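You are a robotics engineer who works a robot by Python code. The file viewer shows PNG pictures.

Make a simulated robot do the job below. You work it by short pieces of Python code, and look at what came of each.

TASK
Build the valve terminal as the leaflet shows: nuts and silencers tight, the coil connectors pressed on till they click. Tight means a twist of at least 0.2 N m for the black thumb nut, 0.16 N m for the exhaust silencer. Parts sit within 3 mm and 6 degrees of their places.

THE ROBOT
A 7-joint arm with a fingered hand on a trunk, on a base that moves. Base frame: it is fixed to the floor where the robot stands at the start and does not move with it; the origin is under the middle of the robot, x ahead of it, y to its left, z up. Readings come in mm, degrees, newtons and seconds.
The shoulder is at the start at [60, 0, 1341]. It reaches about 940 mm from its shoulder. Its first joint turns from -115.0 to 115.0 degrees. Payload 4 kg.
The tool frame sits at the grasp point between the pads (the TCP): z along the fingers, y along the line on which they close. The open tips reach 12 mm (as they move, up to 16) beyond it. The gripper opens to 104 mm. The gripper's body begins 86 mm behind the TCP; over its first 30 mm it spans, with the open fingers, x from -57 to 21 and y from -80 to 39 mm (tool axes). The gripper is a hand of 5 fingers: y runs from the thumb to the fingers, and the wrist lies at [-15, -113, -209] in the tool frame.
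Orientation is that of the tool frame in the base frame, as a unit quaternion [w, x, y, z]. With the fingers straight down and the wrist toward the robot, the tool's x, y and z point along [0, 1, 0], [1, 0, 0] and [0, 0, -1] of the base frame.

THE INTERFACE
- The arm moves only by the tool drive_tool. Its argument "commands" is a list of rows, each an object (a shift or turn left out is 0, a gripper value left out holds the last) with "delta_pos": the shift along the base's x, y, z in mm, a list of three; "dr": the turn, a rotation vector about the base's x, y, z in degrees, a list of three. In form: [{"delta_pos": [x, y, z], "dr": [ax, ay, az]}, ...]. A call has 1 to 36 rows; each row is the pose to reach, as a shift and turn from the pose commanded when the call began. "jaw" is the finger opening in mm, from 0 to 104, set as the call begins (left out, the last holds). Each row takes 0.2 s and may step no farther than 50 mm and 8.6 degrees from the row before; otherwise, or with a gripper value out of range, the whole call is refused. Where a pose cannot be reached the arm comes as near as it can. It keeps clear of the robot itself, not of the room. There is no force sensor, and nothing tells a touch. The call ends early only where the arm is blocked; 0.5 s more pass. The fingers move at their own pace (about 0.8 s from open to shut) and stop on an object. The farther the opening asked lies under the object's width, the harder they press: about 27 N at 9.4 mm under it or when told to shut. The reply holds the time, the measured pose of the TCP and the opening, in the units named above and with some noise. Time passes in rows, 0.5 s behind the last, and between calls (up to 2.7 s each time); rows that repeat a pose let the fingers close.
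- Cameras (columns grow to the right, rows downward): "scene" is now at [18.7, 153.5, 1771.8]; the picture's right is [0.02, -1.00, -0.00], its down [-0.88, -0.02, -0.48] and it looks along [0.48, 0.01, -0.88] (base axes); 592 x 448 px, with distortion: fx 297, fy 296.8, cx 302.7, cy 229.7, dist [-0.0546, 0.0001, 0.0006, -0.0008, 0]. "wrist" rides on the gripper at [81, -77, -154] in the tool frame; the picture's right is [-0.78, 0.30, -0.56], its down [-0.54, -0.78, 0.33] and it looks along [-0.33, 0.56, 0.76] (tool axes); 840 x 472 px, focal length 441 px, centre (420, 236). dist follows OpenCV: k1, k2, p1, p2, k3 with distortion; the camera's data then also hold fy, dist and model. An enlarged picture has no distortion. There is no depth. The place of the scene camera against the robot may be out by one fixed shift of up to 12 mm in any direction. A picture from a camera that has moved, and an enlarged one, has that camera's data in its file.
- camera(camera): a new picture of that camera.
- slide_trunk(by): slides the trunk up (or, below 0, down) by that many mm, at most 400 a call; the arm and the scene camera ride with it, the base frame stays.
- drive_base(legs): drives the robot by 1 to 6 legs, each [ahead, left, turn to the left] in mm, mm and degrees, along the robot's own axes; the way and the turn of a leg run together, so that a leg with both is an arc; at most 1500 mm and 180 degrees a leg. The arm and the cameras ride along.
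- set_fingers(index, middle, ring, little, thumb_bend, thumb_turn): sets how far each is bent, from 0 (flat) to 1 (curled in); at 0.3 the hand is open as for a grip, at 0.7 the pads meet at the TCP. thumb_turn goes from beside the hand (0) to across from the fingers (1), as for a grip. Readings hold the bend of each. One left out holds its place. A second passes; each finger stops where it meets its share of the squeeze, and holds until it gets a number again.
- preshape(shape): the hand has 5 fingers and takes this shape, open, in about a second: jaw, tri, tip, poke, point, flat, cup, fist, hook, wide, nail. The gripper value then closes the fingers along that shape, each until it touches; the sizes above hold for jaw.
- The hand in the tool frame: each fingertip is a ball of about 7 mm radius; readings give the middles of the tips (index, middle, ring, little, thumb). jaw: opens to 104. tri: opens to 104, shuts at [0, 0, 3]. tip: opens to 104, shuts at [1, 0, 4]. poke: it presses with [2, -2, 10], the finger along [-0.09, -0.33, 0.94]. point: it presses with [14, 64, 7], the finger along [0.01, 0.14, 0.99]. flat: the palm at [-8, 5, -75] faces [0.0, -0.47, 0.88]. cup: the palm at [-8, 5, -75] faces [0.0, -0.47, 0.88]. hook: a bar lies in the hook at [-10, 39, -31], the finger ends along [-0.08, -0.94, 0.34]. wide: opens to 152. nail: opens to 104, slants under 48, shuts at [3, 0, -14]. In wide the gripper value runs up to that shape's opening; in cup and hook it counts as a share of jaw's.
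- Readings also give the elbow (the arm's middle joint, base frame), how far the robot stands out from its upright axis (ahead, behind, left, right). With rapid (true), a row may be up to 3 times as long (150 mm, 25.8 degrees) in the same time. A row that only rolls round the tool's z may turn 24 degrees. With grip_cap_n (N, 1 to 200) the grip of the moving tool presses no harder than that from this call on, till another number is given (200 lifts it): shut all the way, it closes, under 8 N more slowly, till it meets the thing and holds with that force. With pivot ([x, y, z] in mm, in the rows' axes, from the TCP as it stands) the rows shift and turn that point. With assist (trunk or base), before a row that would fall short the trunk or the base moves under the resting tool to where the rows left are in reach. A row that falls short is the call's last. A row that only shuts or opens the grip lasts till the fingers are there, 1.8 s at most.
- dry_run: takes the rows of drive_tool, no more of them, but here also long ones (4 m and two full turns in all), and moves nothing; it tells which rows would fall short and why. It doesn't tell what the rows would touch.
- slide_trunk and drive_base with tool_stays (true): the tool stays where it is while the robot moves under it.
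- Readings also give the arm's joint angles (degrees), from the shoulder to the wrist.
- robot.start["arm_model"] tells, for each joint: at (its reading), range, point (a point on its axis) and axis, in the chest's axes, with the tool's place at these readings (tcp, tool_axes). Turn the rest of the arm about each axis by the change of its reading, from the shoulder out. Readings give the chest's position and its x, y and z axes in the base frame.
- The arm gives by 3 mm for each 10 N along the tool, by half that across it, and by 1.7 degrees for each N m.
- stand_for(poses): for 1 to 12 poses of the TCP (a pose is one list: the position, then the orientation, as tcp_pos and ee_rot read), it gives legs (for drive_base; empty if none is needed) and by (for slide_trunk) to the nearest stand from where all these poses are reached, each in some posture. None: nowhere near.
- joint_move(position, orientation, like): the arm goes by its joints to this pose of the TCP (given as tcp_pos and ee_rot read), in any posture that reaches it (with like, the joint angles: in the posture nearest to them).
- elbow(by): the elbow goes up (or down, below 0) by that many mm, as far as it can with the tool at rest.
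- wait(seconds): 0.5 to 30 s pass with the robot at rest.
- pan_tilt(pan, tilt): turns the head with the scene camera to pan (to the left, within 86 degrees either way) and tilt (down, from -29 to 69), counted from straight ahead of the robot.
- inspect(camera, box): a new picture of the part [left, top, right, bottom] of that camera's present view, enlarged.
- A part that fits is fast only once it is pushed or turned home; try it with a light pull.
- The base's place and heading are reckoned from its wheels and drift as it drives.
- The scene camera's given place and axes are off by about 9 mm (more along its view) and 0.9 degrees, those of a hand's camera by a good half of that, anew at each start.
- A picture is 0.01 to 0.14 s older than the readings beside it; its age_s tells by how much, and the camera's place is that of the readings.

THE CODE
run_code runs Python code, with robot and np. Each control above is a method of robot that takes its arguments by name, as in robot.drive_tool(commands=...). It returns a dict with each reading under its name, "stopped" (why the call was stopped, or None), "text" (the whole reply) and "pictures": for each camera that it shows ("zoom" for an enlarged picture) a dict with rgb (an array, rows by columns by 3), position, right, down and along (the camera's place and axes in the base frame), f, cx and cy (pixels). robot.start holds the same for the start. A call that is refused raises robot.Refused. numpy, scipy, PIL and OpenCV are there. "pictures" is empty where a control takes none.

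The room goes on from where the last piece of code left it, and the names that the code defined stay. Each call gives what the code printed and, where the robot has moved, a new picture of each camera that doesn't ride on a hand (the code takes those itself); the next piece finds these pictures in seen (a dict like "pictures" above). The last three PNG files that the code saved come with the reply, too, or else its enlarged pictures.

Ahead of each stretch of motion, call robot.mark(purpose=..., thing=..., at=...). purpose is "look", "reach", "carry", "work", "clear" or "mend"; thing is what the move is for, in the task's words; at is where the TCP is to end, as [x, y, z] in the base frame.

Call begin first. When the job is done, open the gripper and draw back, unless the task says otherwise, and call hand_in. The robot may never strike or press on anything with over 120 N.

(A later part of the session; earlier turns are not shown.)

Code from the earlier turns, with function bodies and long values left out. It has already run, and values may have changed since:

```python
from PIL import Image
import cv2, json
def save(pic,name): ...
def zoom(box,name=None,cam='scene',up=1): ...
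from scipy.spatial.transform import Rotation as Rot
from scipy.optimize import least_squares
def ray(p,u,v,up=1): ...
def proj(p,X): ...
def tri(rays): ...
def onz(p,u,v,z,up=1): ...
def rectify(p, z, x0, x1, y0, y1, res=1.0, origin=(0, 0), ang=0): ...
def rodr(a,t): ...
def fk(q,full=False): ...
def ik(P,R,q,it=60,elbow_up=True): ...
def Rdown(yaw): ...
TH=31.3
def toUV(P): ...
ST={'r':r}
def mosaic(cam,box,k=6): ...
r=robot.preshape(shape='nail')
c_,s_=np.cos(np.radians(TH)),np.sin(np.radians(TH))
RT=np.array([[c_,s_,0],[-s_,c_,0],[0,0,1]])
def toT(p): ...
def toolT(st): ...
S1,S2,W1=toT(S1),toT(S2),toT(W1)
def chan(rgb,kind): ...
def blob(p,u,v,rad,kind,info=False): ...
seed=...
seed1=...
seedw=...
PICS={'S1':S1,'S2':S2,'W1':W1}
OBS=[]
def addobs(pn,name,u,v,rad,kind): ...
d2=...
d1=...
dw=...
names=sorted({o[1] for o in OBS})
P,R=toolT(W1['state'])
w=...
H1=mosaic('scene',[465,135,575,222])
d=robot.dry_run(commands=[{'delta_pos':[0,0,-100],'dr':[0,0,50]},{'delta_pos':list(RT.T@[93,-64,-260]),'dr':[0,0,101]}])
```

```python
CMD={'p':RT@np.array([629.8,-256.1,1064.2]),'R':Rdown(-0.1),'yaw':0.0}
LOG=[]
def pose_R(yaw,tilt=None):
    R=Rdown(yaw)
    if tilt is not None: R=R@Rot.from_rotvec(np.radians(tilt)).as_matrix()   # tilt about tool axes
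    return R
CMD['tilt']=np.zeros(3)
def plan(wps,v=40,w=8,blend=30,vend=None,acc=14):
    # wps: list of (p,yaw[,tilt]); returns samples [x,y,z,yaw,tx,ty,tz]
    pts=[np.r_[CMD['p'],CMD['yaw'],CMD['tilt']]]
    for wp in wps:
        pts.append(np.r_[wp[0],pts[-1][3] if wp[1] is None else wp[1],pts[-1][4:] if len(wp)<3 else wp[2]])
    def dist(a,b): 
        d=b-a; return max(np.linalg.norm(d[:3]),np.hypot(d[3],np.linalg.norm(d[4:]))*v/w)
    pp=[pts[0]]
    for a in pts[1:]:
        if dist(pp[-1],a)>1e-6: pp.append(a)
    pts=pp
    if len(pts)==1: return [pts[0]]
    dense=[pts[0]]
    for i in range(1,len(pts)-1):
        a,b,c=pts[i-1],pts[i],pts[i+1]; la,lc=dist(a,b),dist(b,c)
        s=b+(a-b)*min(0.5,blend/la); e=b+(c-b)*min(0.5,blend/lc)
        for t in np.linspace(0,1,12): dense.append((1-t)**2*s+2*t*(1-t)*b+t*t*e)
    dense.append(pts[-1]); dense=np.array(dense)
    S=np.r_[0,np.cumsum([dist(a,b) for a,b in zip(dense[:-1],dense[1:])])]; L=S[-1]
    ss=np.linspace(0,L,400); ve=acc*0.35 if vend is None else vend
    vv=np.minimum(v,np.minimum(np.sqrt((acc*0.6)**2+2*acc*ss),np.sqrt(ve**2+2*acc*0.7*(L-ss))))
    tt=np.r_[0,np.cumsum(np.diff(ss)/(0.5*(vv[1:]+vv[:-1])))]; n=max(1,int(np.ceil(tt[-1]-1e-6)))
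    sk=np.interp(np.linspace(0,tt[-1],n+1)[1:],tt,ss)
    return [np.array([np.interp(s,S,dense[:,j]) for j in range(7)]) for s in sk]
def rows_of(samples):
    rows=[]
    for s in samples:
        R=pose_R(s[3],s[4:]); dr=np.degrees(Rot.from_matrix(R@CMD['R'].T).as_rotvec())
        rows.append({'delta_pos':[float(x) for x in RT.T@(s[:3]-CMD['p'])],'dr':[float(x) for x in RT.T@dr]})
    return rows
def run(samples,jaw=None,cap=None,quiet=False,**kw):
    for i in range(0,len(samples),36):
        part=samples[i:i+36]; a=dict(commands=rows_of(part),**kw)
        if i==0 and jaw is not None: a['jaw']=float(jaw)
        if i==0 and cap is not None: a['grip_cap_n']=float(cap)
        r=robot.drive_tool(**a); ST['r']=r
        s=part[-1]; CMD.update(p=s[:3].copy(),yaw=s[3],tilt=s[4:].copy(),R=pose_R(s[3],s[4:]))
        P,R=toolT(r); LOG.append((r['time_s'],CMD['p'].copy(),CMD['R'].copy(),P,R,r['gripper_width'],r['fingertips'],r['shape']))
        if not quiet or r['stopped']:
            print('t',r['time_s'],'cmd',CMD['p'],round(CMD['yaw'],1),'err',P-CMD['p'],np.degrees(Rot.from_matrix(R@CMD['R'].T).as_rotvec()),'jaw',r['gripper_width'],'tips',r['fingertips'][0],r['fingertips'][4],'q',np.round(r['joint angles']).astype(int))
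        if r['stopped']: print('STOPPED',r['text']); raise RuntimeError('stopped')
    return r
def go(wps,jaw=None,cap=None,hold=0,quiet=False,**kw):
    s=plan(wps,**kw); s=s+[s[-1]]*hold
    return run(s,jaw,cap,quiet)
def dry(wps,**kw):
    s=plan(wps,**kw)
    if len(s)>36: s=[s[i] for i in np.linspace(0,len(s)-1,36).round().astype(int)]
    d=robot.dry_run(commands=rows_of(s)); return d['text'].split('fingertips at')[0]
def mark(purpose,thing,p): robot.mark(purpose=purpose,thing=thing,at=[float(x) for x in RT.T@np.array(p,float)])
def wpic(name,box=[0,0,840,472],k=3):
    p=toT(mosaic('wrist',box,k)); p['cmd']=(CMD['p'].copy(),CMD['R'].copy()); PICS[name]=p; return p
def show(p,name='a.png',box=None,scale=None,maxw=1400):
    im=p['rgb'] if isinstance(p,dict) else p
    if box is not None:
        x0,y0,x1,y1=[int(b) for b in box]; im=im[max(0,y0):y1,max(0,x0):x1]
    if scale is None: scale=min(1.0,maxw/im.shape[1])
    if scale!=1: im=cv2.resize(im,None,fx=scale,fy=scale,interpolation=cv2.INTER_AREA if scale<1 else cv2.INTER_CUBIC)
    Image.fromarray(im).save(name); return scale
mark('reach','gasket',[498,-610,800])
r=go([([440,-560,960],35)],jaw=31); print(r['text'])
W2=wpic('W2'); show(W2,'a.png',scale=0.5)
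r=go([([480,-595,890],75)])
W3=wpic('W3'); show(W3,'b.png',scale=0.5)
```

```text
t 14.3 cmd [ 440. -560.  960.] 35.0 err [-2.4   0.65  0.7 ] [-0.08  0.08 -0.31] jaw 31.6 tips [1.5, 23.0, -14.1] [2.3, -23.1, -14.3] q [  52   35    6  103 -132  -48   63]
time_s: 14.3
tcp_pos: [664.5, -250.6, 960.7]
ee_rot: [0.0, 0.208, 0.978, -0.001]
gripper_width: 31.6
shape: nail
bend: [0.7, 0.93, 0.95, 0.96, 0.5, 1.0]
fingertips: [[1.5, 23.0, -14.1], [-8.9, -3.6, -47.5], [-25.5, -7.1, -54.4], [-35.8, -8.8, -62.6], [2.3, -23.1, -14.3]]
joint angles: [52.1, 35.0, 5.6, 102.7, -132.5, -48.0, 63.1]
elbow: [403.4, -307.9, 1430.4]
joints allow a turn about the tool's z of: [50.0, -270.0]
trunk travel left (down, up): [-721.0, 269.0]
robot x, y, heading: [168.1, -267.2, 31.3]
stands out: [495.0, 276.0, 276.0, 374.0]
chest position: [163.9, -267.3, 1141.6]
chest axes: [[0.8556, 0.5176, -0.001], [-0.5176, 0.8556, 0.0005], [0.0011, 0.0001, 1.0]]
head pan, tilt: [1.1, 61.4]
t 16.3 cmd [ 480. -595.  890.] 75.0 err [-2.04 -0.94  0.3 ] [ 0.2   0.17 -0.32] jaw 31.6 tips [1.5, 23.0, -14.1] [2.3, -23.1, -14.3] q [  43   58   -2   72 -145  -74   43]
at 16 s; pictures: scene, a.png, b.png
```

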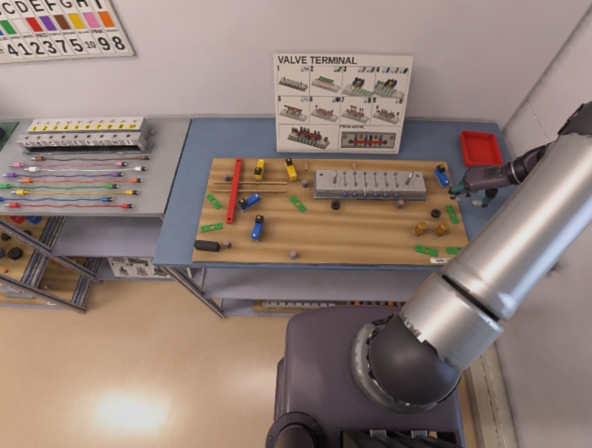

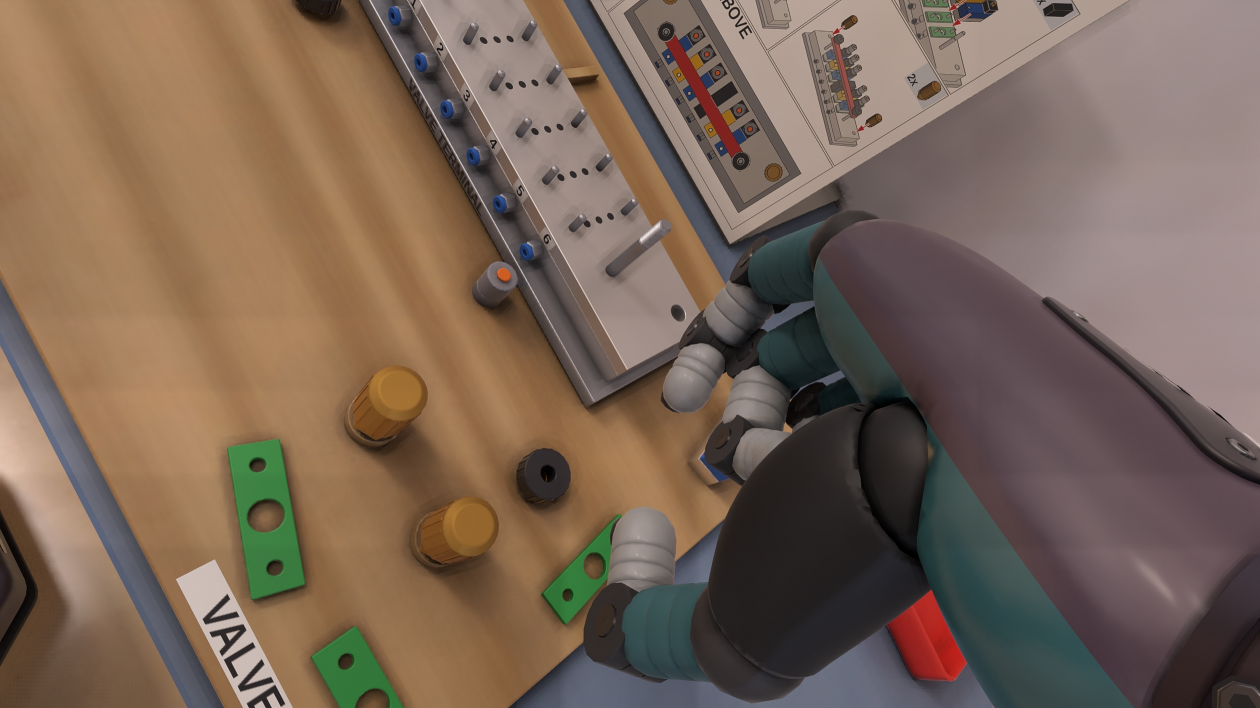

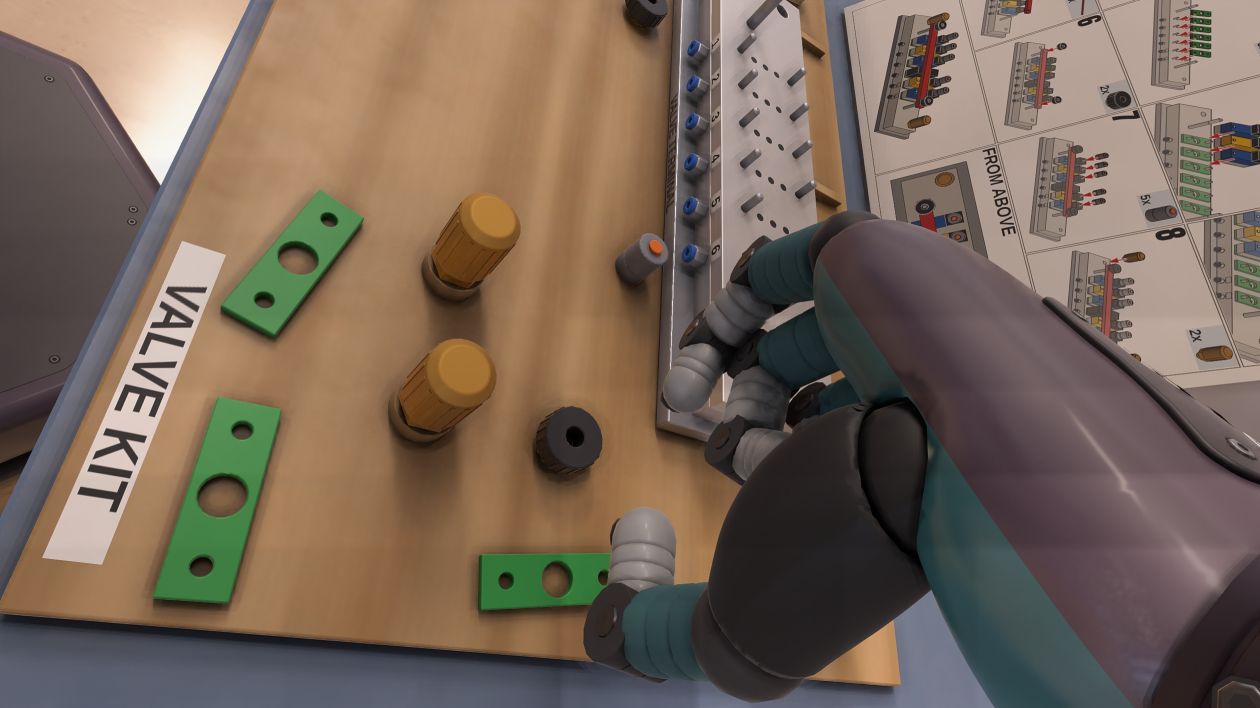

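```python
def seeds(pn,l,sc=2):
    for name,u,v,rad,kind in l: addobs(pn,name,u*sc,v*sc,rad,kind)
seeds('W2',[('gC0',258,465,15,'hole'),('gC1',266,515,34,'hole'),('gC2',275,568,15,'hole'),('gB0',346,661,15,'hole'),('gA2',567,595,12,'hole'),('c3',504,274,14,'orange'),
 ('d1b',510,39,7,'dark'),('d1m',497,40,7,'dark'),('d1f',483,41,7,'dark'),('d2b',535,83,7,'dark'),('d2m',522,84,7,'dark'),('d2f',509,86,7,'dark'),('d3b',560,127,7,'dark'),('d3m',548,129,7,'dark'),('d3f',535,131,7,'dark'),('d4b',585,171,7,'dark'),('d4m',573,174,7,'dark'),('d5b',610,216,7,'dark'),('d5m',599,220,7,'dark')])
seeds('W3',[('gC0',329,219,15,'hole'),('gC1',298,258,36,'hole'),('gC2',264,299,17,'hole'),('gB0',242,430,19,'hole'),('gB1',222,495,44,'hole'),('gB2',202,566,21,'hole'),('gA2',506,580,16,'hole'),('gA1',557,579,33,'hole'),('c3',656,247,14,'orange'),
 ('d1b',776,75,5,'dark'),('d1m',765,68,5,'dark'),('d1f',754,61,5,'dark'),('d2b',779,110,6,'dark'),('d2m',767,103,6,'dark'),('d2f',756,95,6,'dark'),('d3b',782,147,6,'dark'),('d3m',769,140,6,'dark'),('d3f',757,133,6,'dark'),('d4b',785,188,6,'dark'),('d4m',771,181,6,'dark'),('d4f',758,173,6,'dark'),('d5b',788,231,6,'dark'),('d5m',773,224,6,'dark'),('d5f',759,217,6,'dark')])
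CAL={'wrist':np.zeros(6),'scene':np.zeros(6)}
def corr(p,cal=None):
    cal=CAL[p['cam']] if cal is None else cal
    R=np.stack([p['right'],p['down'],p['along']],1)
    q=dict(p); q['position']=p['position']+R@cal[:3]
    R2=R@Rot.from_rotvec(np.radians(cal[3:6])).as_matrix(); q['right'],q['down'],q['along']=R2.T
    if len(cal)>6: q['f']=p['f']*(1+cal[6]/100)
    return q
def bundle(sig_p=0.15,sig_r=0.03,usef=False):
    names=sorted({o[1] for o in OBS}); names=[n for n in names if sum(o[1]==n for o in OBS)>1]
    obs=[o for o in OBS if o[1] in names]; pn=sorted({o[0] for o in obs})
    X0=np.array([tri([ray(corr(PICS[o[0]]),o[2],o[3]) for o in obs if o[1]==n])[0] for n in names])
    idx={n:i for i,n in enumerate(names)}
    by={k:(np.array([idx[o[1]] for o in obs if o[0]==k]),np.array([o[2:4] for o in obs if o[0]==k])) for k in pn}
    def res(x,det=False):
        cw,cs=x[:7],x[7:14]; dp=x[14:14+6*len(pn)].reshape(-1,6); X=x[14+6*len(pn):].reshape(-1,3); out=[];D={}
        for j,k in enumerate(pn):
            p=PICS[k]; q=corr(corr(p,cw if p['cam']=='wrist' else cs),dp[j]); e=proj(q,X[by[k][0]])-by[k][1]; D[k]=e
            out.append(e.ravel()/0.4)
        fs=1.0 if usef else 0.001
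        out+= [cw/np.array([4,4,4,.5,.5,.5,fs]),cs/np.array([9,9,9,.9,.9,.9,fs]),(dp/np.array([sig_p]*3+[sig_r]*3)).ravel()]
        return D if det else np.concatenate(out)
    s=least_squares(res,np.r_[np.zeros(14+6*len(pn)),X0.ravel()],loss='soft_l1',x_scale='jac')
    x=s.x; D=res(x,True); sd=np.sqrt(np.diag(np.linalg.inv(s.jac.T@s.jac)))
    print('cost',s.cost,'wrist',x[:7],'+-',sd[:7]);print('scene',x[7:14],'+-',sd[7:14])
    for j,k in enumerate(pn): print(k,'rms',np.sqrt((D[k]**2).mean()).round(2),'max',np.abs(D[k]).max().round(2),x[14+6*j:20+6*j])
    return x[:7],x[7:14],dict(zip(names,x[14+6*len(pn):].reshape(-1,3)))
cw,cs,PT=bundle()
for n in PT: print(n,PT[n])
_=bundle(usef=True)
```

```text
cost 1372.12222285561 wrist [ 0.67  2.54 -0.76  0.54 -0.28  1.85 -0.  ] +- [2.45 2.04 3.03 0.33 0.21 0.48 0.  ]
scene [ 7.27 -1.18  7.62 -0.07 -0.56  0.26 -0.  ] +- [4.73 4.25 4.13 0.14 0.29 0.53 0.  ]
S1 rms 0.09 max 0.25 [ 0.04  0.03 -0.13 -0.02  0.04 -0.01]
S2 rms 0.09 max 0.31 [-0.03 -0.03  0.14  0.02 -0.04  0.01]
W1 rms 0.42 max 1.73 [-0.21 -0.04  0.13 -0.02 -0.01  0.  ]
W2 rms 16.19 max 55.99 [  0.3    0.17 -16.71   2.79   0.02  -3.78]
W3 rms 1.69 max 10.52 [-0.01 -0.08  0.06 -0.01 -0.01  0.07]
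c1 [622.99  99.14 823.76]
c2 [ 603.74 -154.56  821.11]
c3 [ 530.5  -448.27  817.28]
c4 [388.95  62.89 819.4 ]
c5 [ 357.79 -125.17  819.27]
d1b [ 612.59 -278.14  830.36]
d1f [ 591.32 -275.47  826.91]
d1m [ 602.52 -278.17  830.4 ]
d2b [ 612.73 -310.22  829.91]
d2f [ 589.91 -313.36  831.41]
d2m [ 602.66 -310.25  829.85]
d3b [ 612.9  -342.32  829.45]
d3f [ 588.05 -349.71  835.04]
d3m [ 602.81 -342.34  829.48]
d4b [ 612.98 -374.39  829.03]
d4m [ 602.89 -374.4   829.07]
d5b [ 613.03 -406.48  828.65]
d5m [ 602.94 -406.48  828.68]
d6b [ 612.98 -438.51  828.49]
d6m [ 602.99 -438.51  828.32]
gA0 [ 527.14 -606.81  792.59]
gA1 [ 505.28 -610.13  792.44]
gA2 [ 483.72 -613.43  792.31]
gB0 [ 381.65 -577.17  792.39]
gB1 [ 382.18 -599.29  791.98]
gB2 [ 382.98 -621.31  791.87]
gC0 [ 386.68 -485.64  793.9 ]
gC1 [ 380.51 -506.89  793.53]
gC2 [ 374.62 -528.26  793.31]
gD0 [ 551.   -119.02  797.79]
gD1 [ 533.87 -133.17  797.94]
gD2 [ 517.03 -147.28  797.87]
gE0 [555.37 144.37 801.  ]
gE1 [539.55 129.34 800.52]
gE2 [523.74 114.3  800.35]
gF0 [442.8  142.6  798.29]
gF1 [447.59 121.01 797.97]
gF2 [452.5   99.57 797.88]
wb1 [542.95  -8.94 827.26]
wb2 [409.29 -14.58 825.16]
wb3 [ 607.72 -603.82  821.23]
wy1 [680.45 -11.99 828.96]
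wy2 [ 624.26 -117.71  826.98]
cost 1368.5485788086803 wrist [ 1.22  3.53 -0.68  0.62 -0.26  2.3  -0.49] +- [2.53 2.18 3.17 0.34 0.22 0.54 0.29]
scene [ 5.42 -2.68 10.01  0.01 -0.63  0.63 -0.97] +- [4.99 4.6  4.65 0.15 0.3  0.58 0.4 ]
S1 rms 0.11 max 0.3 [ 0.07  0.01 -0.05 -0.    0.05 -0.01]
S2 rms 0.11 max 0.38 [-0.07 -0.01  0.05  0.   -0.06  0.01]
W1 rms 0.69 max 3.02 [-0.11 -0.06  0.07 -0.01 -0.    0.01]
W2 rms 15.97 max 55.41 [  0.16   0.16 -16.03   2.82   0.01  -3.69]
W3 rms 1.67 max 10.32 [-0.02 -0.06  0.1  -0.03 -0.01  0.06]
at 16 s; pictures: none, as the robot has not moved
```

```python
OBS=[(o[0],(f'd{int(o[1][1])+1}{o[1][2]}' if o[0]=='W2' and o[1][0]=='d' else o[1]),o[2],o[3]) for o in OBS]
cw,cs,PT=bundle()
for n in PT: print(n,PT[n])
_=bundle(usef=True)
```

```text
cost 12.132372699107169 wrist [-0.1   0.16 -0.93  0.26 -0.26  1.38 -0.  ] +- [2.33 1.7  2.98 0.25 0.16 0.33 0.  ]
scene [ 7.31  0.08  9.16 -0.17 -0.5  -0.12  0.  ] +- [3.73 3.41 3.89 0.11 0.23 0.38 0.  ]
S1 rms 0.07 max 0.17 [ 0.03  0.02 -0.01 -0.02  0.01 -0.01]
S2 rms 0.07 max 0.26 [-0.03 -0.02  0.01  0.02 -0.01  0.01]
W1 rms 0.09 max 0.24 [-0.03 -0.09 -0.01  0.02 -0.01 -0.  ]
W2 rms 0.08 max 0.22 [ 0.05  0.23 -0.06 -0.    0.   -0.03]
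W3 rms 0.07 max 0.21 [-0.02 -0.05  0.07 -0.01  0.    0.06]
c1 [619.6   98.91 819.94]
c2 [ 601.11 -154.84  819.23]
c3 [ 529.06 -448.25  817.66]
c4 [385.55  61.23 816.73]
c5 [ 355.12 -126.85  818.23]
d1b [ 610.26 -278.15  829.51]
d1m [ 600.24 -278.2   829.53]
d2b [ 610.44 -310.12  829.33]
d2f [ 590.32 -310.33  829.46]
d2m [ 600.43 -310.17  829.33]
d3b [ 610.64 -342.07  829.15]
d3f [ 590.57 -342.2   829.22]
d3m [ 600.6  -342.13  829.17]
d4b [ 610.83 -374.02  828.97]
d4f [ 590.78 -374.11  829.01]
d4m [ 600.8  -374.08  829.  ]
d5b [ 611.   -405.99  828.81]
d5m [ 600.97 -406.04  828.84]
d6b [ 611.11 -437.97  828.76]
d6m [ 601.1  -438.02  828.73]
gA0 [ 526.37 -606.47  793.8 ]
gA1 [ 504.52 -609.83  793.83]
gA2 [ 482.92 -613.23  793.77]
gB0 [ 381.01 -577.64  793.79]
gB1 [ 381.69 -599.63  793.65]
gB2 [ 382.56 -621.51  793.8 ]
gC0 [ 385.82 -486.55  794.49]
gC1 [ 379.76 -507.72  794.3 ]
gC2 [ 373.98 -528.92  794.19]
gD0 [ 548.23 -119.72  795.86]
gD1 [ 531.15 -133.95  796.17]
gD2 [ 514.37 -148.13  796.27]
gE0 [551.81 143.72 796.97]
gE1 [536.02 128.58 796.68]
gE2 [520.24 113.42 796.68]
gF0 [439.14 141.25 794.7 ]
gF1 [444.01 119.66 794.54]
gF2 [449.    98.24 794.59]
wb1 [539.83  -9.66 824.55]
wb2 [406.17 -16.09 823.06]
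wb3 [ 606.66 -602.85  822.33]
wy1 [677.41 -11.91 825.8 ]
wy2 [ 621.51 -117.89  824.77]
cost 12.014504386305969 wrist [-0.08  0.02 -0.71  0.25 -0.27  1.39 -0.08] +- [2.31 1.71 2.98 0.25 0.16 0.33 0.18]
scene [ 7.13 -0.53  8.61 -0.2  -0.5  -0.1   0.04] +- [3.73 3.63 4.11 0.13 0.23 0.38 0.26]
S1 rms 0.07 max 0.17 [ 0.03  0.01 -0.02 -0.01  0.01 -0.01]
S2 rms 0.07 max 0.24 [-0.03 -0.01  0.02  0.01 -0.02  0.01]
W1 rms 0.09 max 0.22 [-0.04 -0.08  0.    0.02 -0.01 -0.01]
W2 rms 0.08 max 0.24 [ 0.05  0.22 -0.07 -0.    0.   -0.03]
W3 rms 0.07 max 0.25 [-0.01 -0.06  0.06 -0.01  0.    0.07]
at 16 s; pictures: none, as the robot has not moved
```

```python
CAL['wrist']=cw[:6];CAL['scene']=cs[:6]
def camR(p): return np.stack([p['right'],p['down'],p['along']],1)
for k in('W1','W2','W3'):
    p=PICS[k];P,R=toolT(p['state']); print(k,R.T@(p['position']-P),np.degrees(Rot.from_matrix(R.T@camR(p)).as_rotvec()))
    if 'cmd' in p: P,R=p['cmd']; print('  cmd',R.T@(p['position']-P),np.degrees(Rot.from_matrix(R.T@camR(p)).as_rotvec()))
HE={'t':np.mean([toolT(PICS[k]['state'])[1].T@(PICS[k]['position']-toolT(PICS[k]['state'])[0]) for k in('W1','W2','W3')],0),
    'R':Rot.from_matrix([toolT(PICS[k]['state'])[1].T@camR(PICS[k]) for k in('W1','W2','W3')]).mean().as_matrix()}
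print(HE)
def tool_from(p):
    R=camR(p)@HE['R'].T; return p['position']-R@HE['t'],R
def sphere_outline(q,C,rad,n=60):
    d=C-q['position'];L=np.linalg.norm(d);d/=L; a=np.cross(d,[0.3,0.5,0.8]);a/=np.linalg.norm(a);b=np.cross(d,a)
    t=np.linspace(0,2*np.pi,n); return proj(q,C-d*rad*rad/L+rad*np.sqrt(1-(rad/L)**2)*(np.outer(np.cos(t),a)+np.outer(np.sin(t),b)))
def poly(im,uv,col=(255,0,0),closed=False,th=1):
    cv2.polylines(im,[np.round(uv*16).astype(np.int32)],closed,col,th,cv2.LINE_AA,4)
def tips_overlay(p,which=(0,1,2,3,4),rad=7):
    q=corr(p);P,R=tool_from(p);im=p['rgb'].copy()
    for i in which: poly(im,sphere_outline(q,P+R@np.array(p['state']['fingertips'][i]),rad))
    return im
show(tips_overlay(W3),'a.png',box=[1100,560,1800,1400],scale=1.3)
show(tips_overlay(W1),'b.png',box=[1000,500,1800,1416],scale=1.2)
```

```text
W1 [  81.84  -78.41 -154.74] [-38.47  38.43 143.68]
W2 [  80.72  -75.27 -155.39] [-38.48  38.24 143.66]
  cmd [  83.11  -76.12 -156.2 ] [-38.62  38.03 143.95]
W3 [  80.83  -75.33 -154.69] [-38.59  38.52 143.56]
  cmd [  82.4   -76.72 -155.1 ] [-38.54  38.73 143.93]
{'t': array([  81.13,  -76.34, -154.94]), 'R': array([[-0.78, -0.53, -0.33],
       [ 0.3 , -0.78,  0.55],
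       [-0.56,  0.33,  0.76]])}
at 16 s; pictures: a.png, b.png
```

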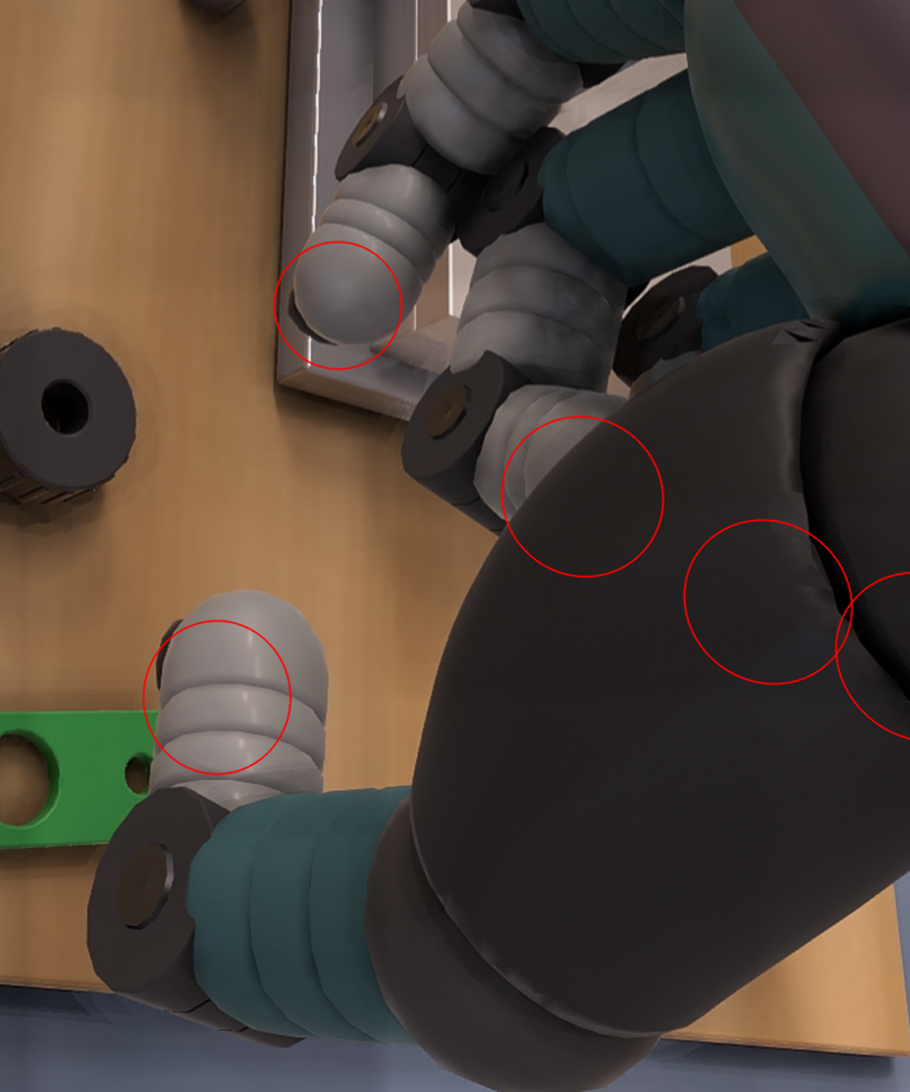

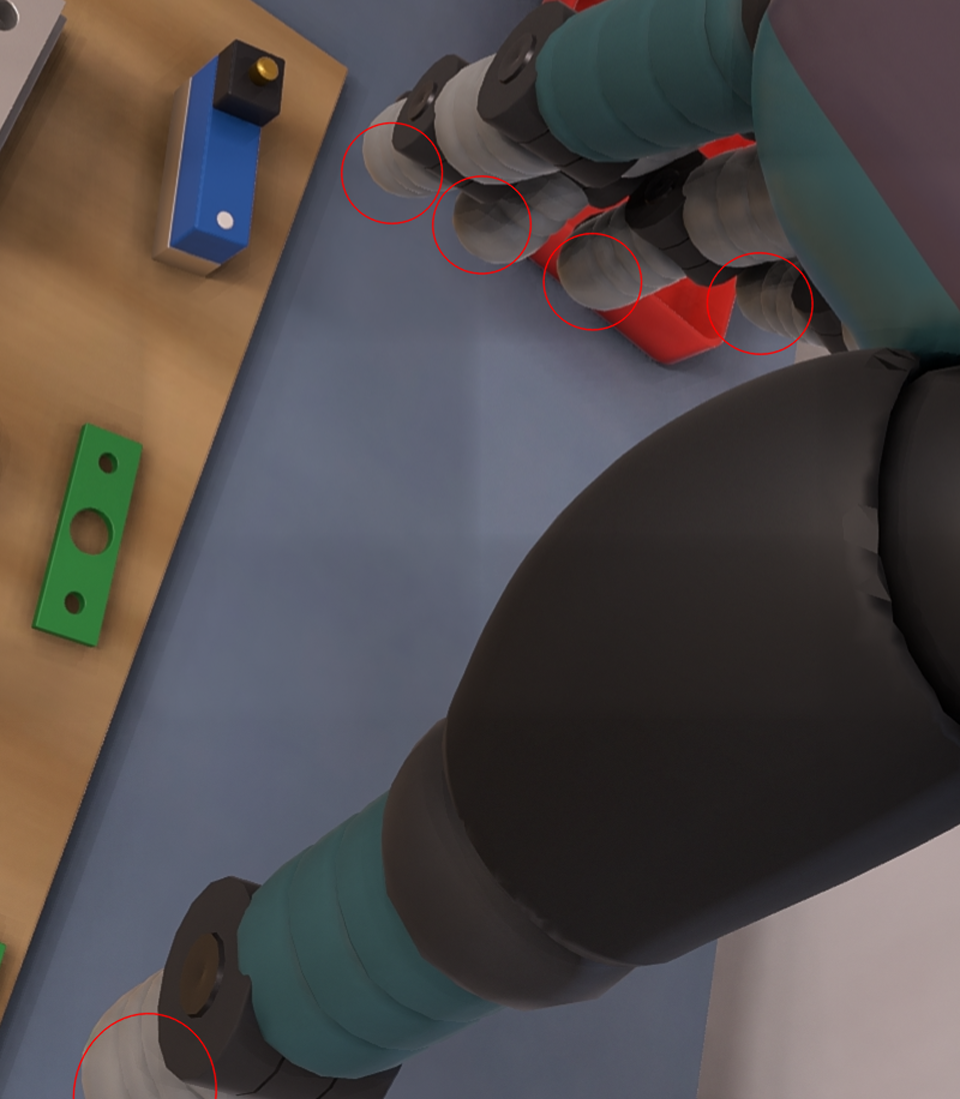

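```python
from scipy.ndimage import map_coordinates
def edge_search(rgb,uv,nrm,rng=6,sig=0.8,kind=None,sign=0):
    # returns offsets along normals and strength
    ts=np.arange(-rng,rng+1e-6,0.25)
    x0=int(max(0,uv[:,0].min()-rng-8));y0=int(max(0,uv[:,1].min()-rng-8));x1=int(uv[:,0].max()+rng+8);y1=int(uv[:,1].max()+rng+8)
    sub=rgb[y0:y1,x0:x1]
    im=np.sqrt(sub.astype(np.float32)+4)*16 if kind is None else chan(sub,kind)[...,None]
    im=cv2.GaussianBlur(im,(0,0),sig).reshape(sub.shape[0],sub.shape[1],-1)
    tg=np.stack([-nrm[:,1],nrm[:,0]],1); prof=0
    for o in(-1.5,0,1.5):
        Pp=uv[:,None,:]+ts[None,:,None]*nrm[:,None,:]+o*tg[:,None,:]
        prof=prof+np.stack([map_coordinates(im[...,c],[Pp[...,1]-y0,Pp[...,0]-x0],order=1,mode='nearest') for c in range(im.shape[2])],-1)/3
    g=np.zeros_like(prof); g[:,2:-2]=prof[:,4:]-prof[:,:-4]
    g=np.linalg.norm(g,axis=-1) if sign==0 else np.maximum(0,sign*g[...,0])
    k=g.argmax(1); off=np.zeros(len(uv))
    for i in range(len(uv)):
        a,b=max(0,k[i]-4),min(len(ts),k[i]+5); ww=np.maximum(g[i,a:b]-0.6*g[i,k[i]],0)+1e-9; off[i]=(ww*ts[a:b]).sum()/ww.sum()
    return off,g.max(1)
def arc_pts(p,c,r,a0,a1,rng=9):
    t=np.radians(np.linspace(a0,a1,24)); n=np.stack([np.cos(t),np.sin(t)],1); uv=np.array(c)+r*n
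    off,g=edge_search(p['rgb'],uv,n,rng); return uv+off[:,None]*n
TIPOBS=[('W3',0,arc_pts(W3,(1371,779),44,20,95)),('W3',0,arc_pts(W3,(1371,779),44,175,215)),('W3',4,arc_pts(W3,(1289,1074),61,-135,-10)),
        ('W1',1,arc_pts(W1,(1416,682),37,70,200,7)),('W1',2,arc_pts(W1,(1502,721),38,70,200,7)),('W1',0,arc_pts(W1,(1341,625),38,110,215,7)),('W1',4,arc_pts(W1,(1130,1390),61,170,225,7))]
for k,nm,bx in(('W3','a.png',[1200,700,1500,1150]),('W1','b.png',[1040,560,1600,1416])):
    im=PICS[k]['rgb'].copy()
    for kk,i,uv in TIPOBS:
        if kk==k:
            for u in uv: cv2.circle(im,(int(round(u[0])),int(round(u[1]))),1,(255,0,0),-1)
    show(im,nm,box=bx,scale=1.2 if k=='W1' else 2)
def rays(q,uv):
    d=q['along']+np.outer((uv[:,0]-q['cx'])/q['f'],q['right'])+np.outer((uv[:,1]-q['cy'])/q['f'],q['down']); return d/np.linalg.norm(d,axis=1)[:,None]
HE['t']=np.array([81.1,-76.6,-154.5])
def bundle(sig_p=0.15,sig_r=0.03,tips=True,verbose=True):
    names=sorted({o[1] for o in OBS}); names=[n for n in names if sum(o[1]==n for o in OBS)>1]
    obs=[o for o in OBS if o[1] in names]; pn=sorted({o[0] for o in obs})
    X0=np.array([tri([ray(corr(PICS[o[0]]),o[2],o[3]) for o in obs if o[1]==n])[0] for n in names])
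    idx={n:i for i,n in enumerate(names)}
    by={k:(np.array([idx[o[1]] for o in obs if o[0]==k]),np.array([o[2:4] for o in obs if o[0]==k])) for k in pn}
    gi=[idx[n] for n in names if n[0]=='g']; di=[idx[n] for n in names if n[0]=='d']
    def res(x,det=False):
        cw,cs,rad=x[:6],x[6:12],x[12:14]; dp=x[14:14+6*len(pn)].reshape(-1,6); X=x[14+6*len(pn):].reshape(-1,3); out=[];D={}
        for j,k in enumerate(pn):
            p=PICS[k]; q=corr(corr(p,cw if p['cam']=='wrist' else cs),dp[j]); e=proj(q,X[by[k][0]])-by[k][1]; D[k]=e
            out.append(e.ravel()/0.25)
        out+=[(X[gi,2]-X[gi,2].mean())/0.15,(X[di,2]-X[di,2].mean())/0.1]
        D['tips']=[]
        for k,i,uv in TIPOBS:
            p=PICS[k];q=corr(p,cw);P,R=tool_from(p);C=P+R@np.array(p['state']['fingertips'][i])
            e=np.linalg.norm(np.cross(C-q['position'],rays(q,uv)),axis=1)-(7+rad[int(i==4)]); D['tips'].append((e.mean().round(2),e.std().round(2)))
            if tips: out.append(e/1.2)
        out+= [rad/0.7,cw/np.array([4,4,4,.7,.7,.7]),cs/np.array([9,9,9,.9,.9,.9]),(dp/np.array([sig_p]*3+[sig_r]*3)).ravel()]
        return D if det else np.concatenate(out)
    s=least_squares(res,np.r_[CAL['wrist'],CAL['scene'],np.zeros(2+6*len(pn)),X0.ravel()],loss='soft_l1',x_scale='jac')
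    x=s.x; D=res(x,True); sd=np.sqrt(np.diag(np.linalg.inv(s.jac.T@s.jac)))
    print('cost',s.cost,'wrist',x[:6],'+-',sd[:6]);print('scene',x[6:12],'+-',sd[6:12],'rad',x[12:14],np.array(D['tips']).T)
    if verbose:
        for j,k in enumerate(pn): print(k,'rms',np.sqrt((D[k]**2).mean()).round(2),'max',np.abs(D[k]).max().round(2),x[14+6*j:20+6*j])
    return x[:6],x[6:12],dict(zip(names,x[14+6*len(pn):].reshape(-1,3)))
_=bundle(tips=False)
cw,cs,PT=bundle()
for n in PT: 
    if n[0]!='d' or n[2]=='m': print(n,PT[n])
```

```text
cost 22.904224722277945 wrist [-0.45 -0.73 -0.77  0.16 -0.25  1.18] +- [2.33 1.64 2.97 0.25 0.15 0.33]
scene [ 5.67  0.35  9.88 -0.23 -0.4  -0.29] +- [3.5  3.18 3.8  0.07 0.21 0.38] rad [0. 0.] [[-1.24 -0.24  3.42 -1.97 -2.1  -2.15  0.71]
 [ 1.1   0.61  0.72  0.69  1.05  1.75  0.57]]
S1 rms 0.07 max 0.21 [ 0.01  0.02 -0.01 -0.01 -0.   -0.01]
S2 rms 0.07 max 0.18 [-0.01 -0.02  0.01  0.01  0.    0.01]
W1 rms 0.08 max 0.21 [-0.03 -0.11 -0.02  0.02  0.01 -0.01]
W2 rms 0.07 max 0.24 [ 0.05  0.76 -0.05  0.01  0.01 -0.02]
W3 rms 0.06 max 0.2 [-0.02 -0.06  0.07 -0.11 -0.01  0.06]
cost 44.59114107875162 wrist [-2.06  1.89  1.26  0.21 -0.23  1.11] +- [0.29 0.74 0.77 0.15 0.1  0.18]
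scene [ 6.42  3.12 11.01 -0.2  -0.44 -0.39] +- [2.12 2.02 1.27 0.07 0.13 0.21] rad [-0.24  1.1 ] [[-0.43  0.38  0.2   0.44  0.18 -0.59 -0.12]
 [ 0.22  0.07  0.3   0.61  0.47  0.38  0.19]]
S1 rms 0.07 max 0.21 [-0.01  0.01 -0.16 -0.01 -0.   -0.01]
S2 rms 0.07 max 0.17 [ 0.01 -0.01  0.16  0.01  0.    0.01]
W1 rms 0.08 max 0.25 [ 0.04 -0.37  0.07  0.1   0.03 -0.  ]
W2 rms 0.07 max 0.26 [ 0.03  0.21  0.01  0.02 -0.   -0.05]
W3 rms 0.08 max 0.24 [-0.15 -0.33 -0.03 -0.08 -0.08  0.06]
c1 [617.63  99.64 813.95]
c2 [ 599.96 -154.68  814.12]
c3 [ 528.8  -448.95  813.46]
c4 [382.91  60.86 811.76]
c5 [ 353.18 -127.5   813.68]
d1m [ 599.64 -278.24  824.64]
d2m [ 599.9  -310.29  824.61]
d3m [ 600.16 -342.32  824.6 ]
d4m [ 600.43 -374.35  824.57]
d5m [ 600.69 -406.38  824.56]
d6m [ 600.92 -438.42  824.57]
gA0 [ 526.56 -607.51  790.25]
gA1 [ 504.68 -610.97  790.26]
gA2 [ 483.04 -614.45  790.25]
gB0 [ 380.88 -579.16  790.18]
gB1 [ 381.62 -601.16  790.17]
gB2 [ 382.56 -623.06  790.35]
gC0 [ 385.43 -487.91  790.32]
gC1 [ 379.42 -509.15  790.26]
gC2 [ 373.69 -530.4   790.26]
gD0 [ 547.06 -119.74  790.26]
gD1 [ 530.2  -134.05  790.26]
gD2 [ 513.51 -148.32  790.26]
gE0 [549.89 144.44 790.26]
gE1 [533.96 129.12 790.26]
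gE2 [518.24 113.89 790.26]
gF0 [435.86 140.77 790.25]
gF1 [440.75 119.17 790.25]
gF2 [445.88  97.81 790.25]
wb1 [537.94  -9.44 819.2 ]
wb2 [403.86 -16.43 818.24]
wb3 [ 607.06 -603.56  818.68]
wy1 [676.01 -11.17 820.07]
wy2 [ 620.28 -117.57  819.52]
at 16 s; pictures: a.png, b.png
```

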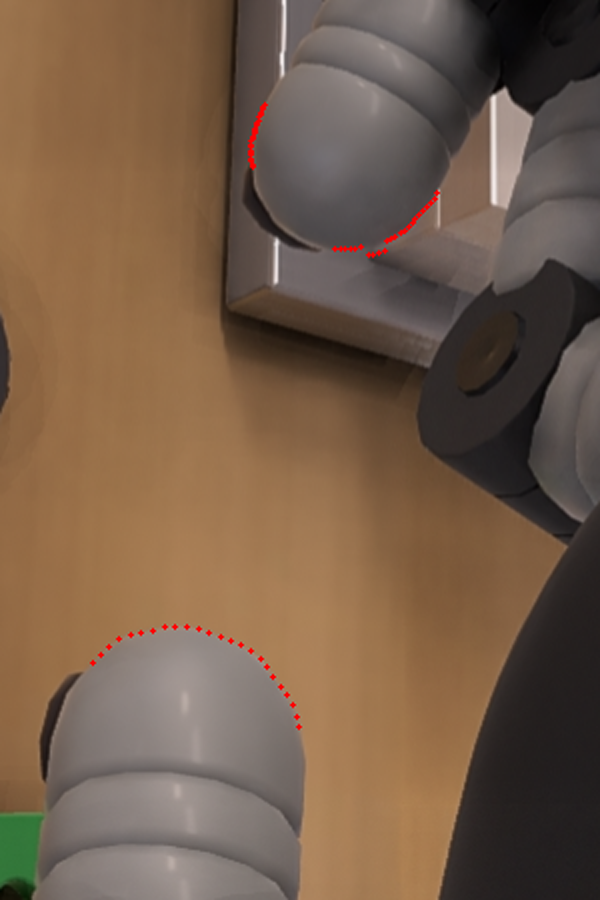

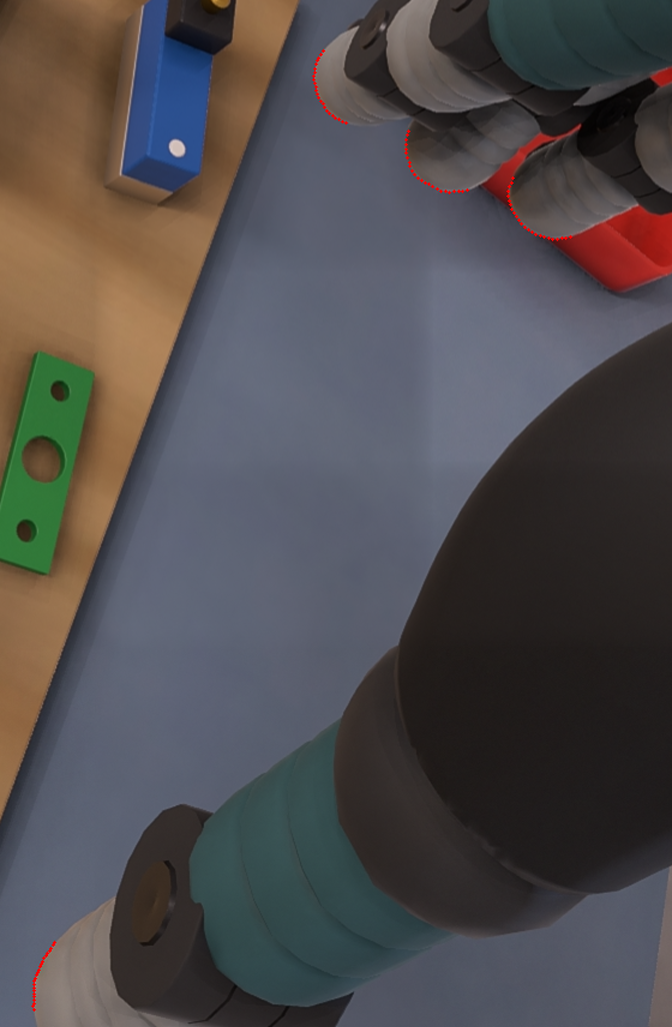

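```python
CAL['wrist']=cw;CAL['scene']=cs
def Rz(a): return Rot.from_euler('z',a,degrees=True).as_matrix()
def circ(C,r,a0=0,a1=360,n=24,R=np.eye(3)):
    t=np.radians(np.linspace(a0,a1,n)); return C+(r*np.stack([np.cos(t),np.sin(t),0*t],1))@R.T
def seg(a,b,n=10,m=0.08):
    t=np.linspace(m,1-m,n)[:,None]; return np.array(a)*(1-t)+np.array(b)*t
def azim(q,C,R=np.eye(3)):
    d=R.T@(q['position']-C); return np.degrees(np.arctan2(d[1],d[0]))
def cyl_sides(q,C,r,z0,z1,n=8,R=np.eye(3)):
    d=R.T@(q['position']-C); a=np.arctan2(d[1],d[0]); b=np.arccos(min(0.999,r/np.hypot(d[0],d[1]))); out=[]
    for s in(1,-1):
        e=r*np.array([np.cos(a+s*b),np.sin(a+s*b),0]); out.append(C+seg(e+[0,0,z0],e+[0,0,z1],n)@R.T)
    return out
def sph_arc(q,C,rad,up=np.array([0,0,1.]),half=70,n=12):
    d=C-q['position'];d/=np.linalg.norm(d); a=up-d*(d@up);a/=np.linalg.norm(a);b=np.cross(d,a)
    t=np.radians(np.linspace(-half,half,n)); return C+rad*(np.outer(np.cos(t),a)+np.outer(np.sin(t),b))
def box_edges(q,lo,hi,P,R,n=8,skip=()):
    # visible edges of a box
    c=R.T@(q['position']-P); out=[]; lo=np.array(lo,float);hi=np.array(hi,float)
    vis=lambda ax,s:(c[ax]>hi[ax]) if s else (c[ax]<lo[ax])
    for ax in range(3):
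        a,b=[i for i in range(3) if i!=ax]
        for sa in(0,1):
            for sb in(0,1):
                if vis(a,sa) or vis(b,sb):
                    p0=lo.copy();p1=hi.copy(); p0[a]=p1[a]=(hi if sa else lo)[a]; p0[b]=p1[b]=(hi if sb else lo)[b]
                    out.append((P+seg(p0,p1,n)@R.T,ax,{a:sa,b:sb},vis(a,sa)!=vis(b,sb)))
    return out
def efit(fn,x0,views,sig=None,rngs=(8,4,2.5),gmin=4,kind=None,masks=None,verbose=True,fs=0.6):
    x=np.array(x0,float); xp=x.copy()
    sig=np.full(len(x),50.) if sig is None else np.array(sig,float)
    for rng in rngs:
        data=[]
        for vi,q in enumerate(views):
            cs_=fn(x,q); uvs=[proj(q,c) for c in cs_]
            nr=[]
            for uv in uvs:
                tg=np.gradient(uv,axis=0); tg/=np.linalg.norm(tg,axis=1)[:,None]+1e-9; nr.append(np.stack([tg[:,1],-tg[:,0]],1))
            uv=np.vstack(uvs);nr=np.vstack(nr); H,W=q['rgb'].shape[:2]
            ok=(uv[:,0]>rng+2)&(uv[:,0]<W-rng-3)&(uv[:,1]>rng+2)&(uv[:,1]<H-rng-3)
            if q.get('mask') is not None:
                ii=np.where(ok)[0]; ok[ii]=~q['mask'][uv[ii,1].astype(int),uv[ii,0].astype(int)]
            if ok.sum()<2: data.append(None); continue
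            off=np.zeros(len(uv));g=np.zeros(len(uv)); off[ok],g[ok]=edge_search(q['rgb'],uv[ok],nr[ok],rng*q.get('rs',1),kind=kind)
            ok&=(g>gmin)&(np.abs(off)<rng*q.get('rs',1)-0.6)
            data.append((ok,uv+off[:,None]*nr,nr,len(uv)))
        def res(x,det=False):
            out=[]
            for q,d in zip(views,data):
                if d is None: out.append(np.zeros(0)); continue
                uv=proj(q,np.vstack(fn(x,q)))
                if len(uv)!=d[3]: out.append(np.full(d[0].sum(),50.)); continue
                out.append(((uv-d[1])*d[2]).sum(1)[d[0]])
            if det: return out
            e=np.concatenate(out)/fs; e=np.sign(e)*np.sqrt(np.log1p(e*e))
            return np.r_[e,(x-xp)/sig]
        s=least_squares(res,x,x_scale='jac',diff_step=None,max_nfev=40); x=s.x
    D=res(x,True); sd=np.sqrt(np.diag(np.linalg.pinv(s.jac.T@s.jac)))
    info=[(len(e),int((np.abs(e)<1.0).sum()),round(float(np.median(np.abs(e))),2) if len(e) else None) for e in D]
    if verbose: print('fit',x,'sd',sd,'n,inl,med',info)
    return x
def overlay(q,curves,name=None,pad=40,scale=None,size=700,col=(255,0,0),box=None):
    uvs=[proj(q,c) for c in curves]; a=np.vstack(uvs); H,W=q['rgb'].shape[:2]
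    x0,y0,x1,y1=box if box is not None else (max(0,int(a[:,0].min()-pad)),max(0,int(a[:,1].min()-pad)),min(W,int(a[:,0].max()+pad)),min(H,int(a[:,1].max()+pad)))
    im=q['rgb'][y0:y1,x0:x1]; sc=scale or size/max(im.shape[:2])
    im=cv2.resize(im,None,fx=sc,fy=sc,interpolation=cv2.INTER_CUBIC if sc>1 else cv2.INTER_AREA)
    for uv in uvs:
        for u in (uv-[x0,y0]+0.5)*sc-0.5: cv2.circle(im,(int(round(u[0]*16)),int(round(u[1]*16))),16,col,-1,cv2.LINE_AA,4)
    if name: Image.fromarray(im).save(name)
    return im
def tile(ims,name='a.png'):
    h=max(i.shape[0] for i in ims); Image.fromarray(np.hstack([np.pad(i,((0,h-i.shape[0]),(0,4),(0,0))) for i in ims])).save(name)
def gasket_curves(q,P,R,L=64,Wd=20,t=2.5,rh=3.2,rc=7.2,hx=22):
    # P = centre at mid thickness; silhouette only
    out=[e[0] for e in box_edges(q,[-L/2,-Wd/2,-t/2],[L/2,Wd/2,t/2],P,R,n=14) if e[3] and e[1]!=2]
    for x,rr in((-hx,rh),(0,rc),(hx,rh)):
        C=P+R@[x,0,0];a=azim(q,C,R)
        out.append(circ(C+R@[0,0,t/2],rr,a-55,a+55,9,R)); out.append(circ(C-R@[0,0,t/2],rr,a+180-55,a+180+55,9,R))
    return out
def gpose(n):
    d=PT[n+'0']-PT[n+'2']; return PT[n+'1'].copy(),np.degrees(np.arctan2(d[1],d[0]))
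V3=[corr(PICS[k]) for k in('W1','W2','W3')]
for g in('gC','gB'):
    P,a=gpose(g)
    fn=lambda x,q:gasket_curves(q,x[:3],Rz(x[3]),*x[4:])
    x=efit(fn,np.r_[P,a,64,20,2.5,3.2,7.2,22],[V3[0],V3[2]],kind='hole')
tile([overlay(q,fn(x,q)) for q in (V3[0],V3[2])])
MAN={'P':(PT['d3m']+PT['d4m'])/2,'a':np.degrees(np.arctan2(*(PT['d1m']-PT['d6m'])[[1,0]]))-90}
print(MAN)
def man(x,y,z=0): return MAN['P']+Rz(MAN['a'])@np.array([x,y,z],float)
def pin_curves(q,C,r,h):
    a=azim(q,C); return cyl_sides(q,C,r,1,h-r)+[circ(C,r,a-60,a+60,8),sph_arc(q,C+[0,0,h-r],r)]
fn=lambda x,q:[c for i in range(6) for xx in x[:2] for c in pin_curves(q,man(xx,80-32*i+x[4],x[5]),x[2],x[3])]
x=efit(fn,[22,-22,2.5,13,0,0],V3[:2])
overlay(V3[1],fn(x,V3[1]),'b.png',size=1000)
for q,uv in zip(V3[:2]+[corr(S2)],[[(1000,511),(863,511),(918,431)],[(1356,626),(1224,540),(1326,456)],[(1432,233),(1366,280),(1399,214)]]):
    print([Rz(-MAN['a'])@(onz(q,*u,MAN['P'][2])-MAN['P']) for u in uv[:2]])
print(Rz(-MAN['a'])@(tri([ray(V3[0],918,431),ray(V3[1],1326,456),ray(corr(S2),1399,214)])[0]-MAN['P']))
```

```text
fit [ 379.88 -509.62  791.49   74.69   63.76   19.59    3.31    3.02    6.93   21.99] sd [0.02 0.03 0.06 0.06 0.07 0.05 0.16 0.04 0.05 0.03] n,inl,med [(49, 38, 0.23), (110, 100, 0.19)]
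fit [ 382.28 -601.1   790.39   92.3    63.59   19.89    4.23    3.07    6.98   21.98] sd [0.01 0.02 0.08 0.05 0.06 0.03 0.25 0.03 0.03 0.03] n,inl,med [(66, 36, 0.77), (110, 100, 0.2)]
{'P': array([ 600.29, -358.34,  824.58]), 'a': np.float64(0.4586734073130998)}
fit [ 21.33 -22.65   2.45  12.68  -0.39   0.96] sd [0.06 0.05 0.01 0.05 0.02 0.06] n,inl,med [(380, 275, 0.41), (344, 292, 0.29)]
[array([  18.47, -152.51,    0.  ]), array([ -13.27, -112.74,    0.  ])]
[array([  19.75, -152.17,    0.  ]), array([ -10.65, -111.8 ,    0.  ])]
[array([  19.69, -151.78,    0.  ]), array([ -11.55, -112.58,   -0.  ])]
[ -12.13 -112.5    52.9 ]
at 16 s; pictures: a.png, b.png
```

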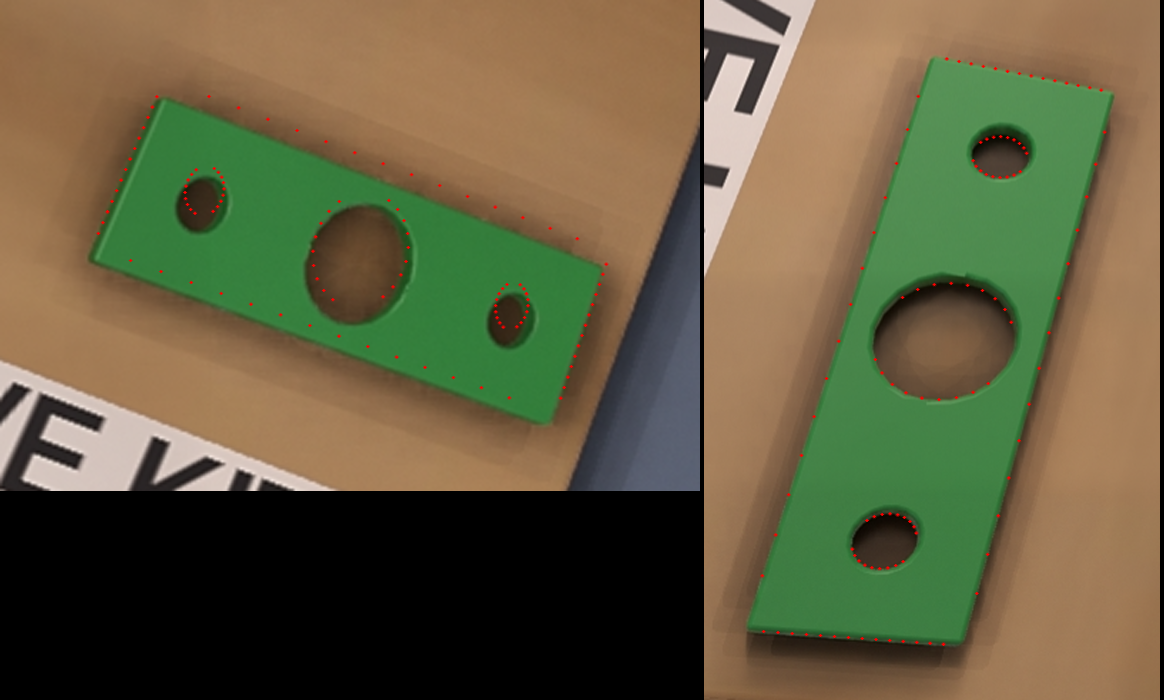

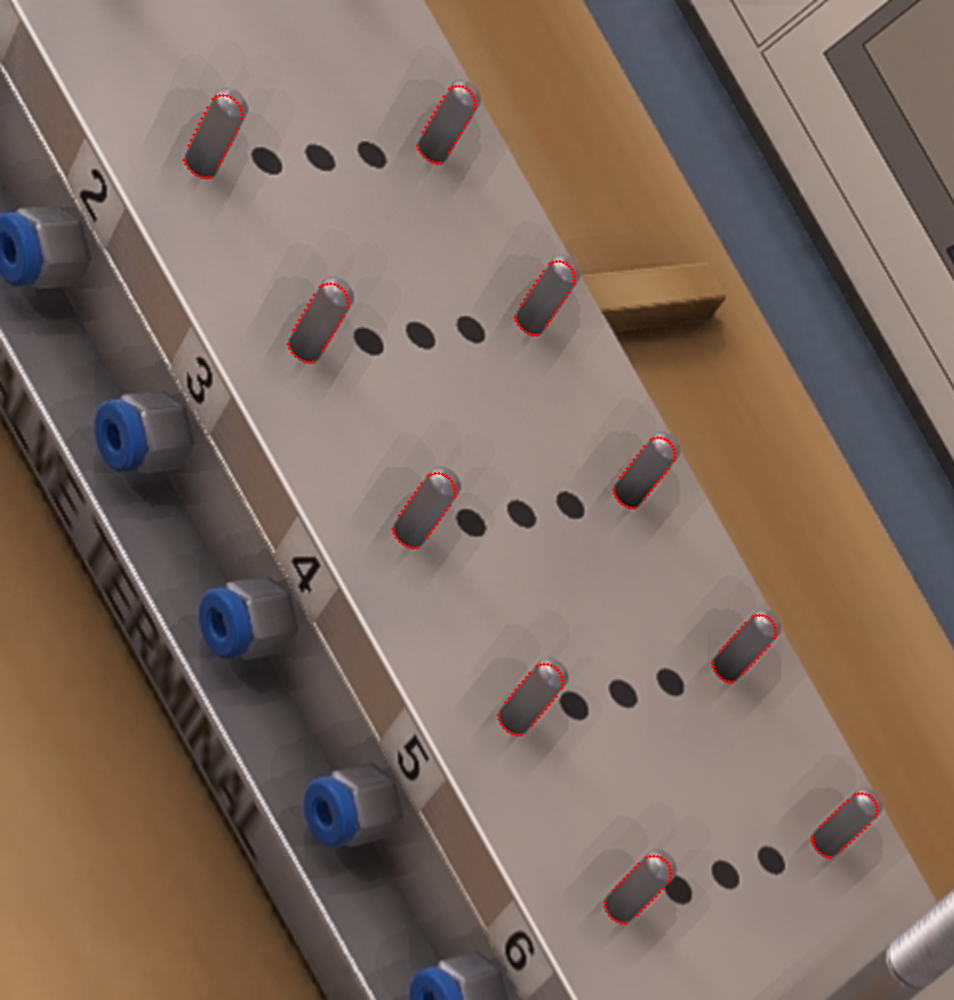

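```python
def spic(name,box,k=6):
    p=toT(mosaic('scene',box,k)); PICS[name]=p; return p
def sbox(P,half=48):
    s=toT(robot.camera(camera='scene')['pictures']['scene']); u,v=proj(s,np.array(P,float))[0]
    return [int(max(0,u-half)),int(max(0,v-half*0.75)),int(min(592,u+half)),int(min(448,v+half*0.75))]
H2=spic('H2',sbox([480,-610,930]))
q=corr(H2);P,R=tool_from(W3)
cur=[sphere_outline(q,P+R@np.array(t),7,20) for t in ST['r']['fingertips']]
im=cv2.resize(H2['rgb'],None,fx=2.2,fy=2.2,interpolation=cv2.INTER_CUBIC)
for c in cur: poly(im,(c+0.5)*2.2-0.5)
Image.fromarray(im).save('a.png')
show(W3,'b.png',box=[1100,400,1900,1416],scale=1)
```

```text
at 16 s; pictures: a.png, b.png
```

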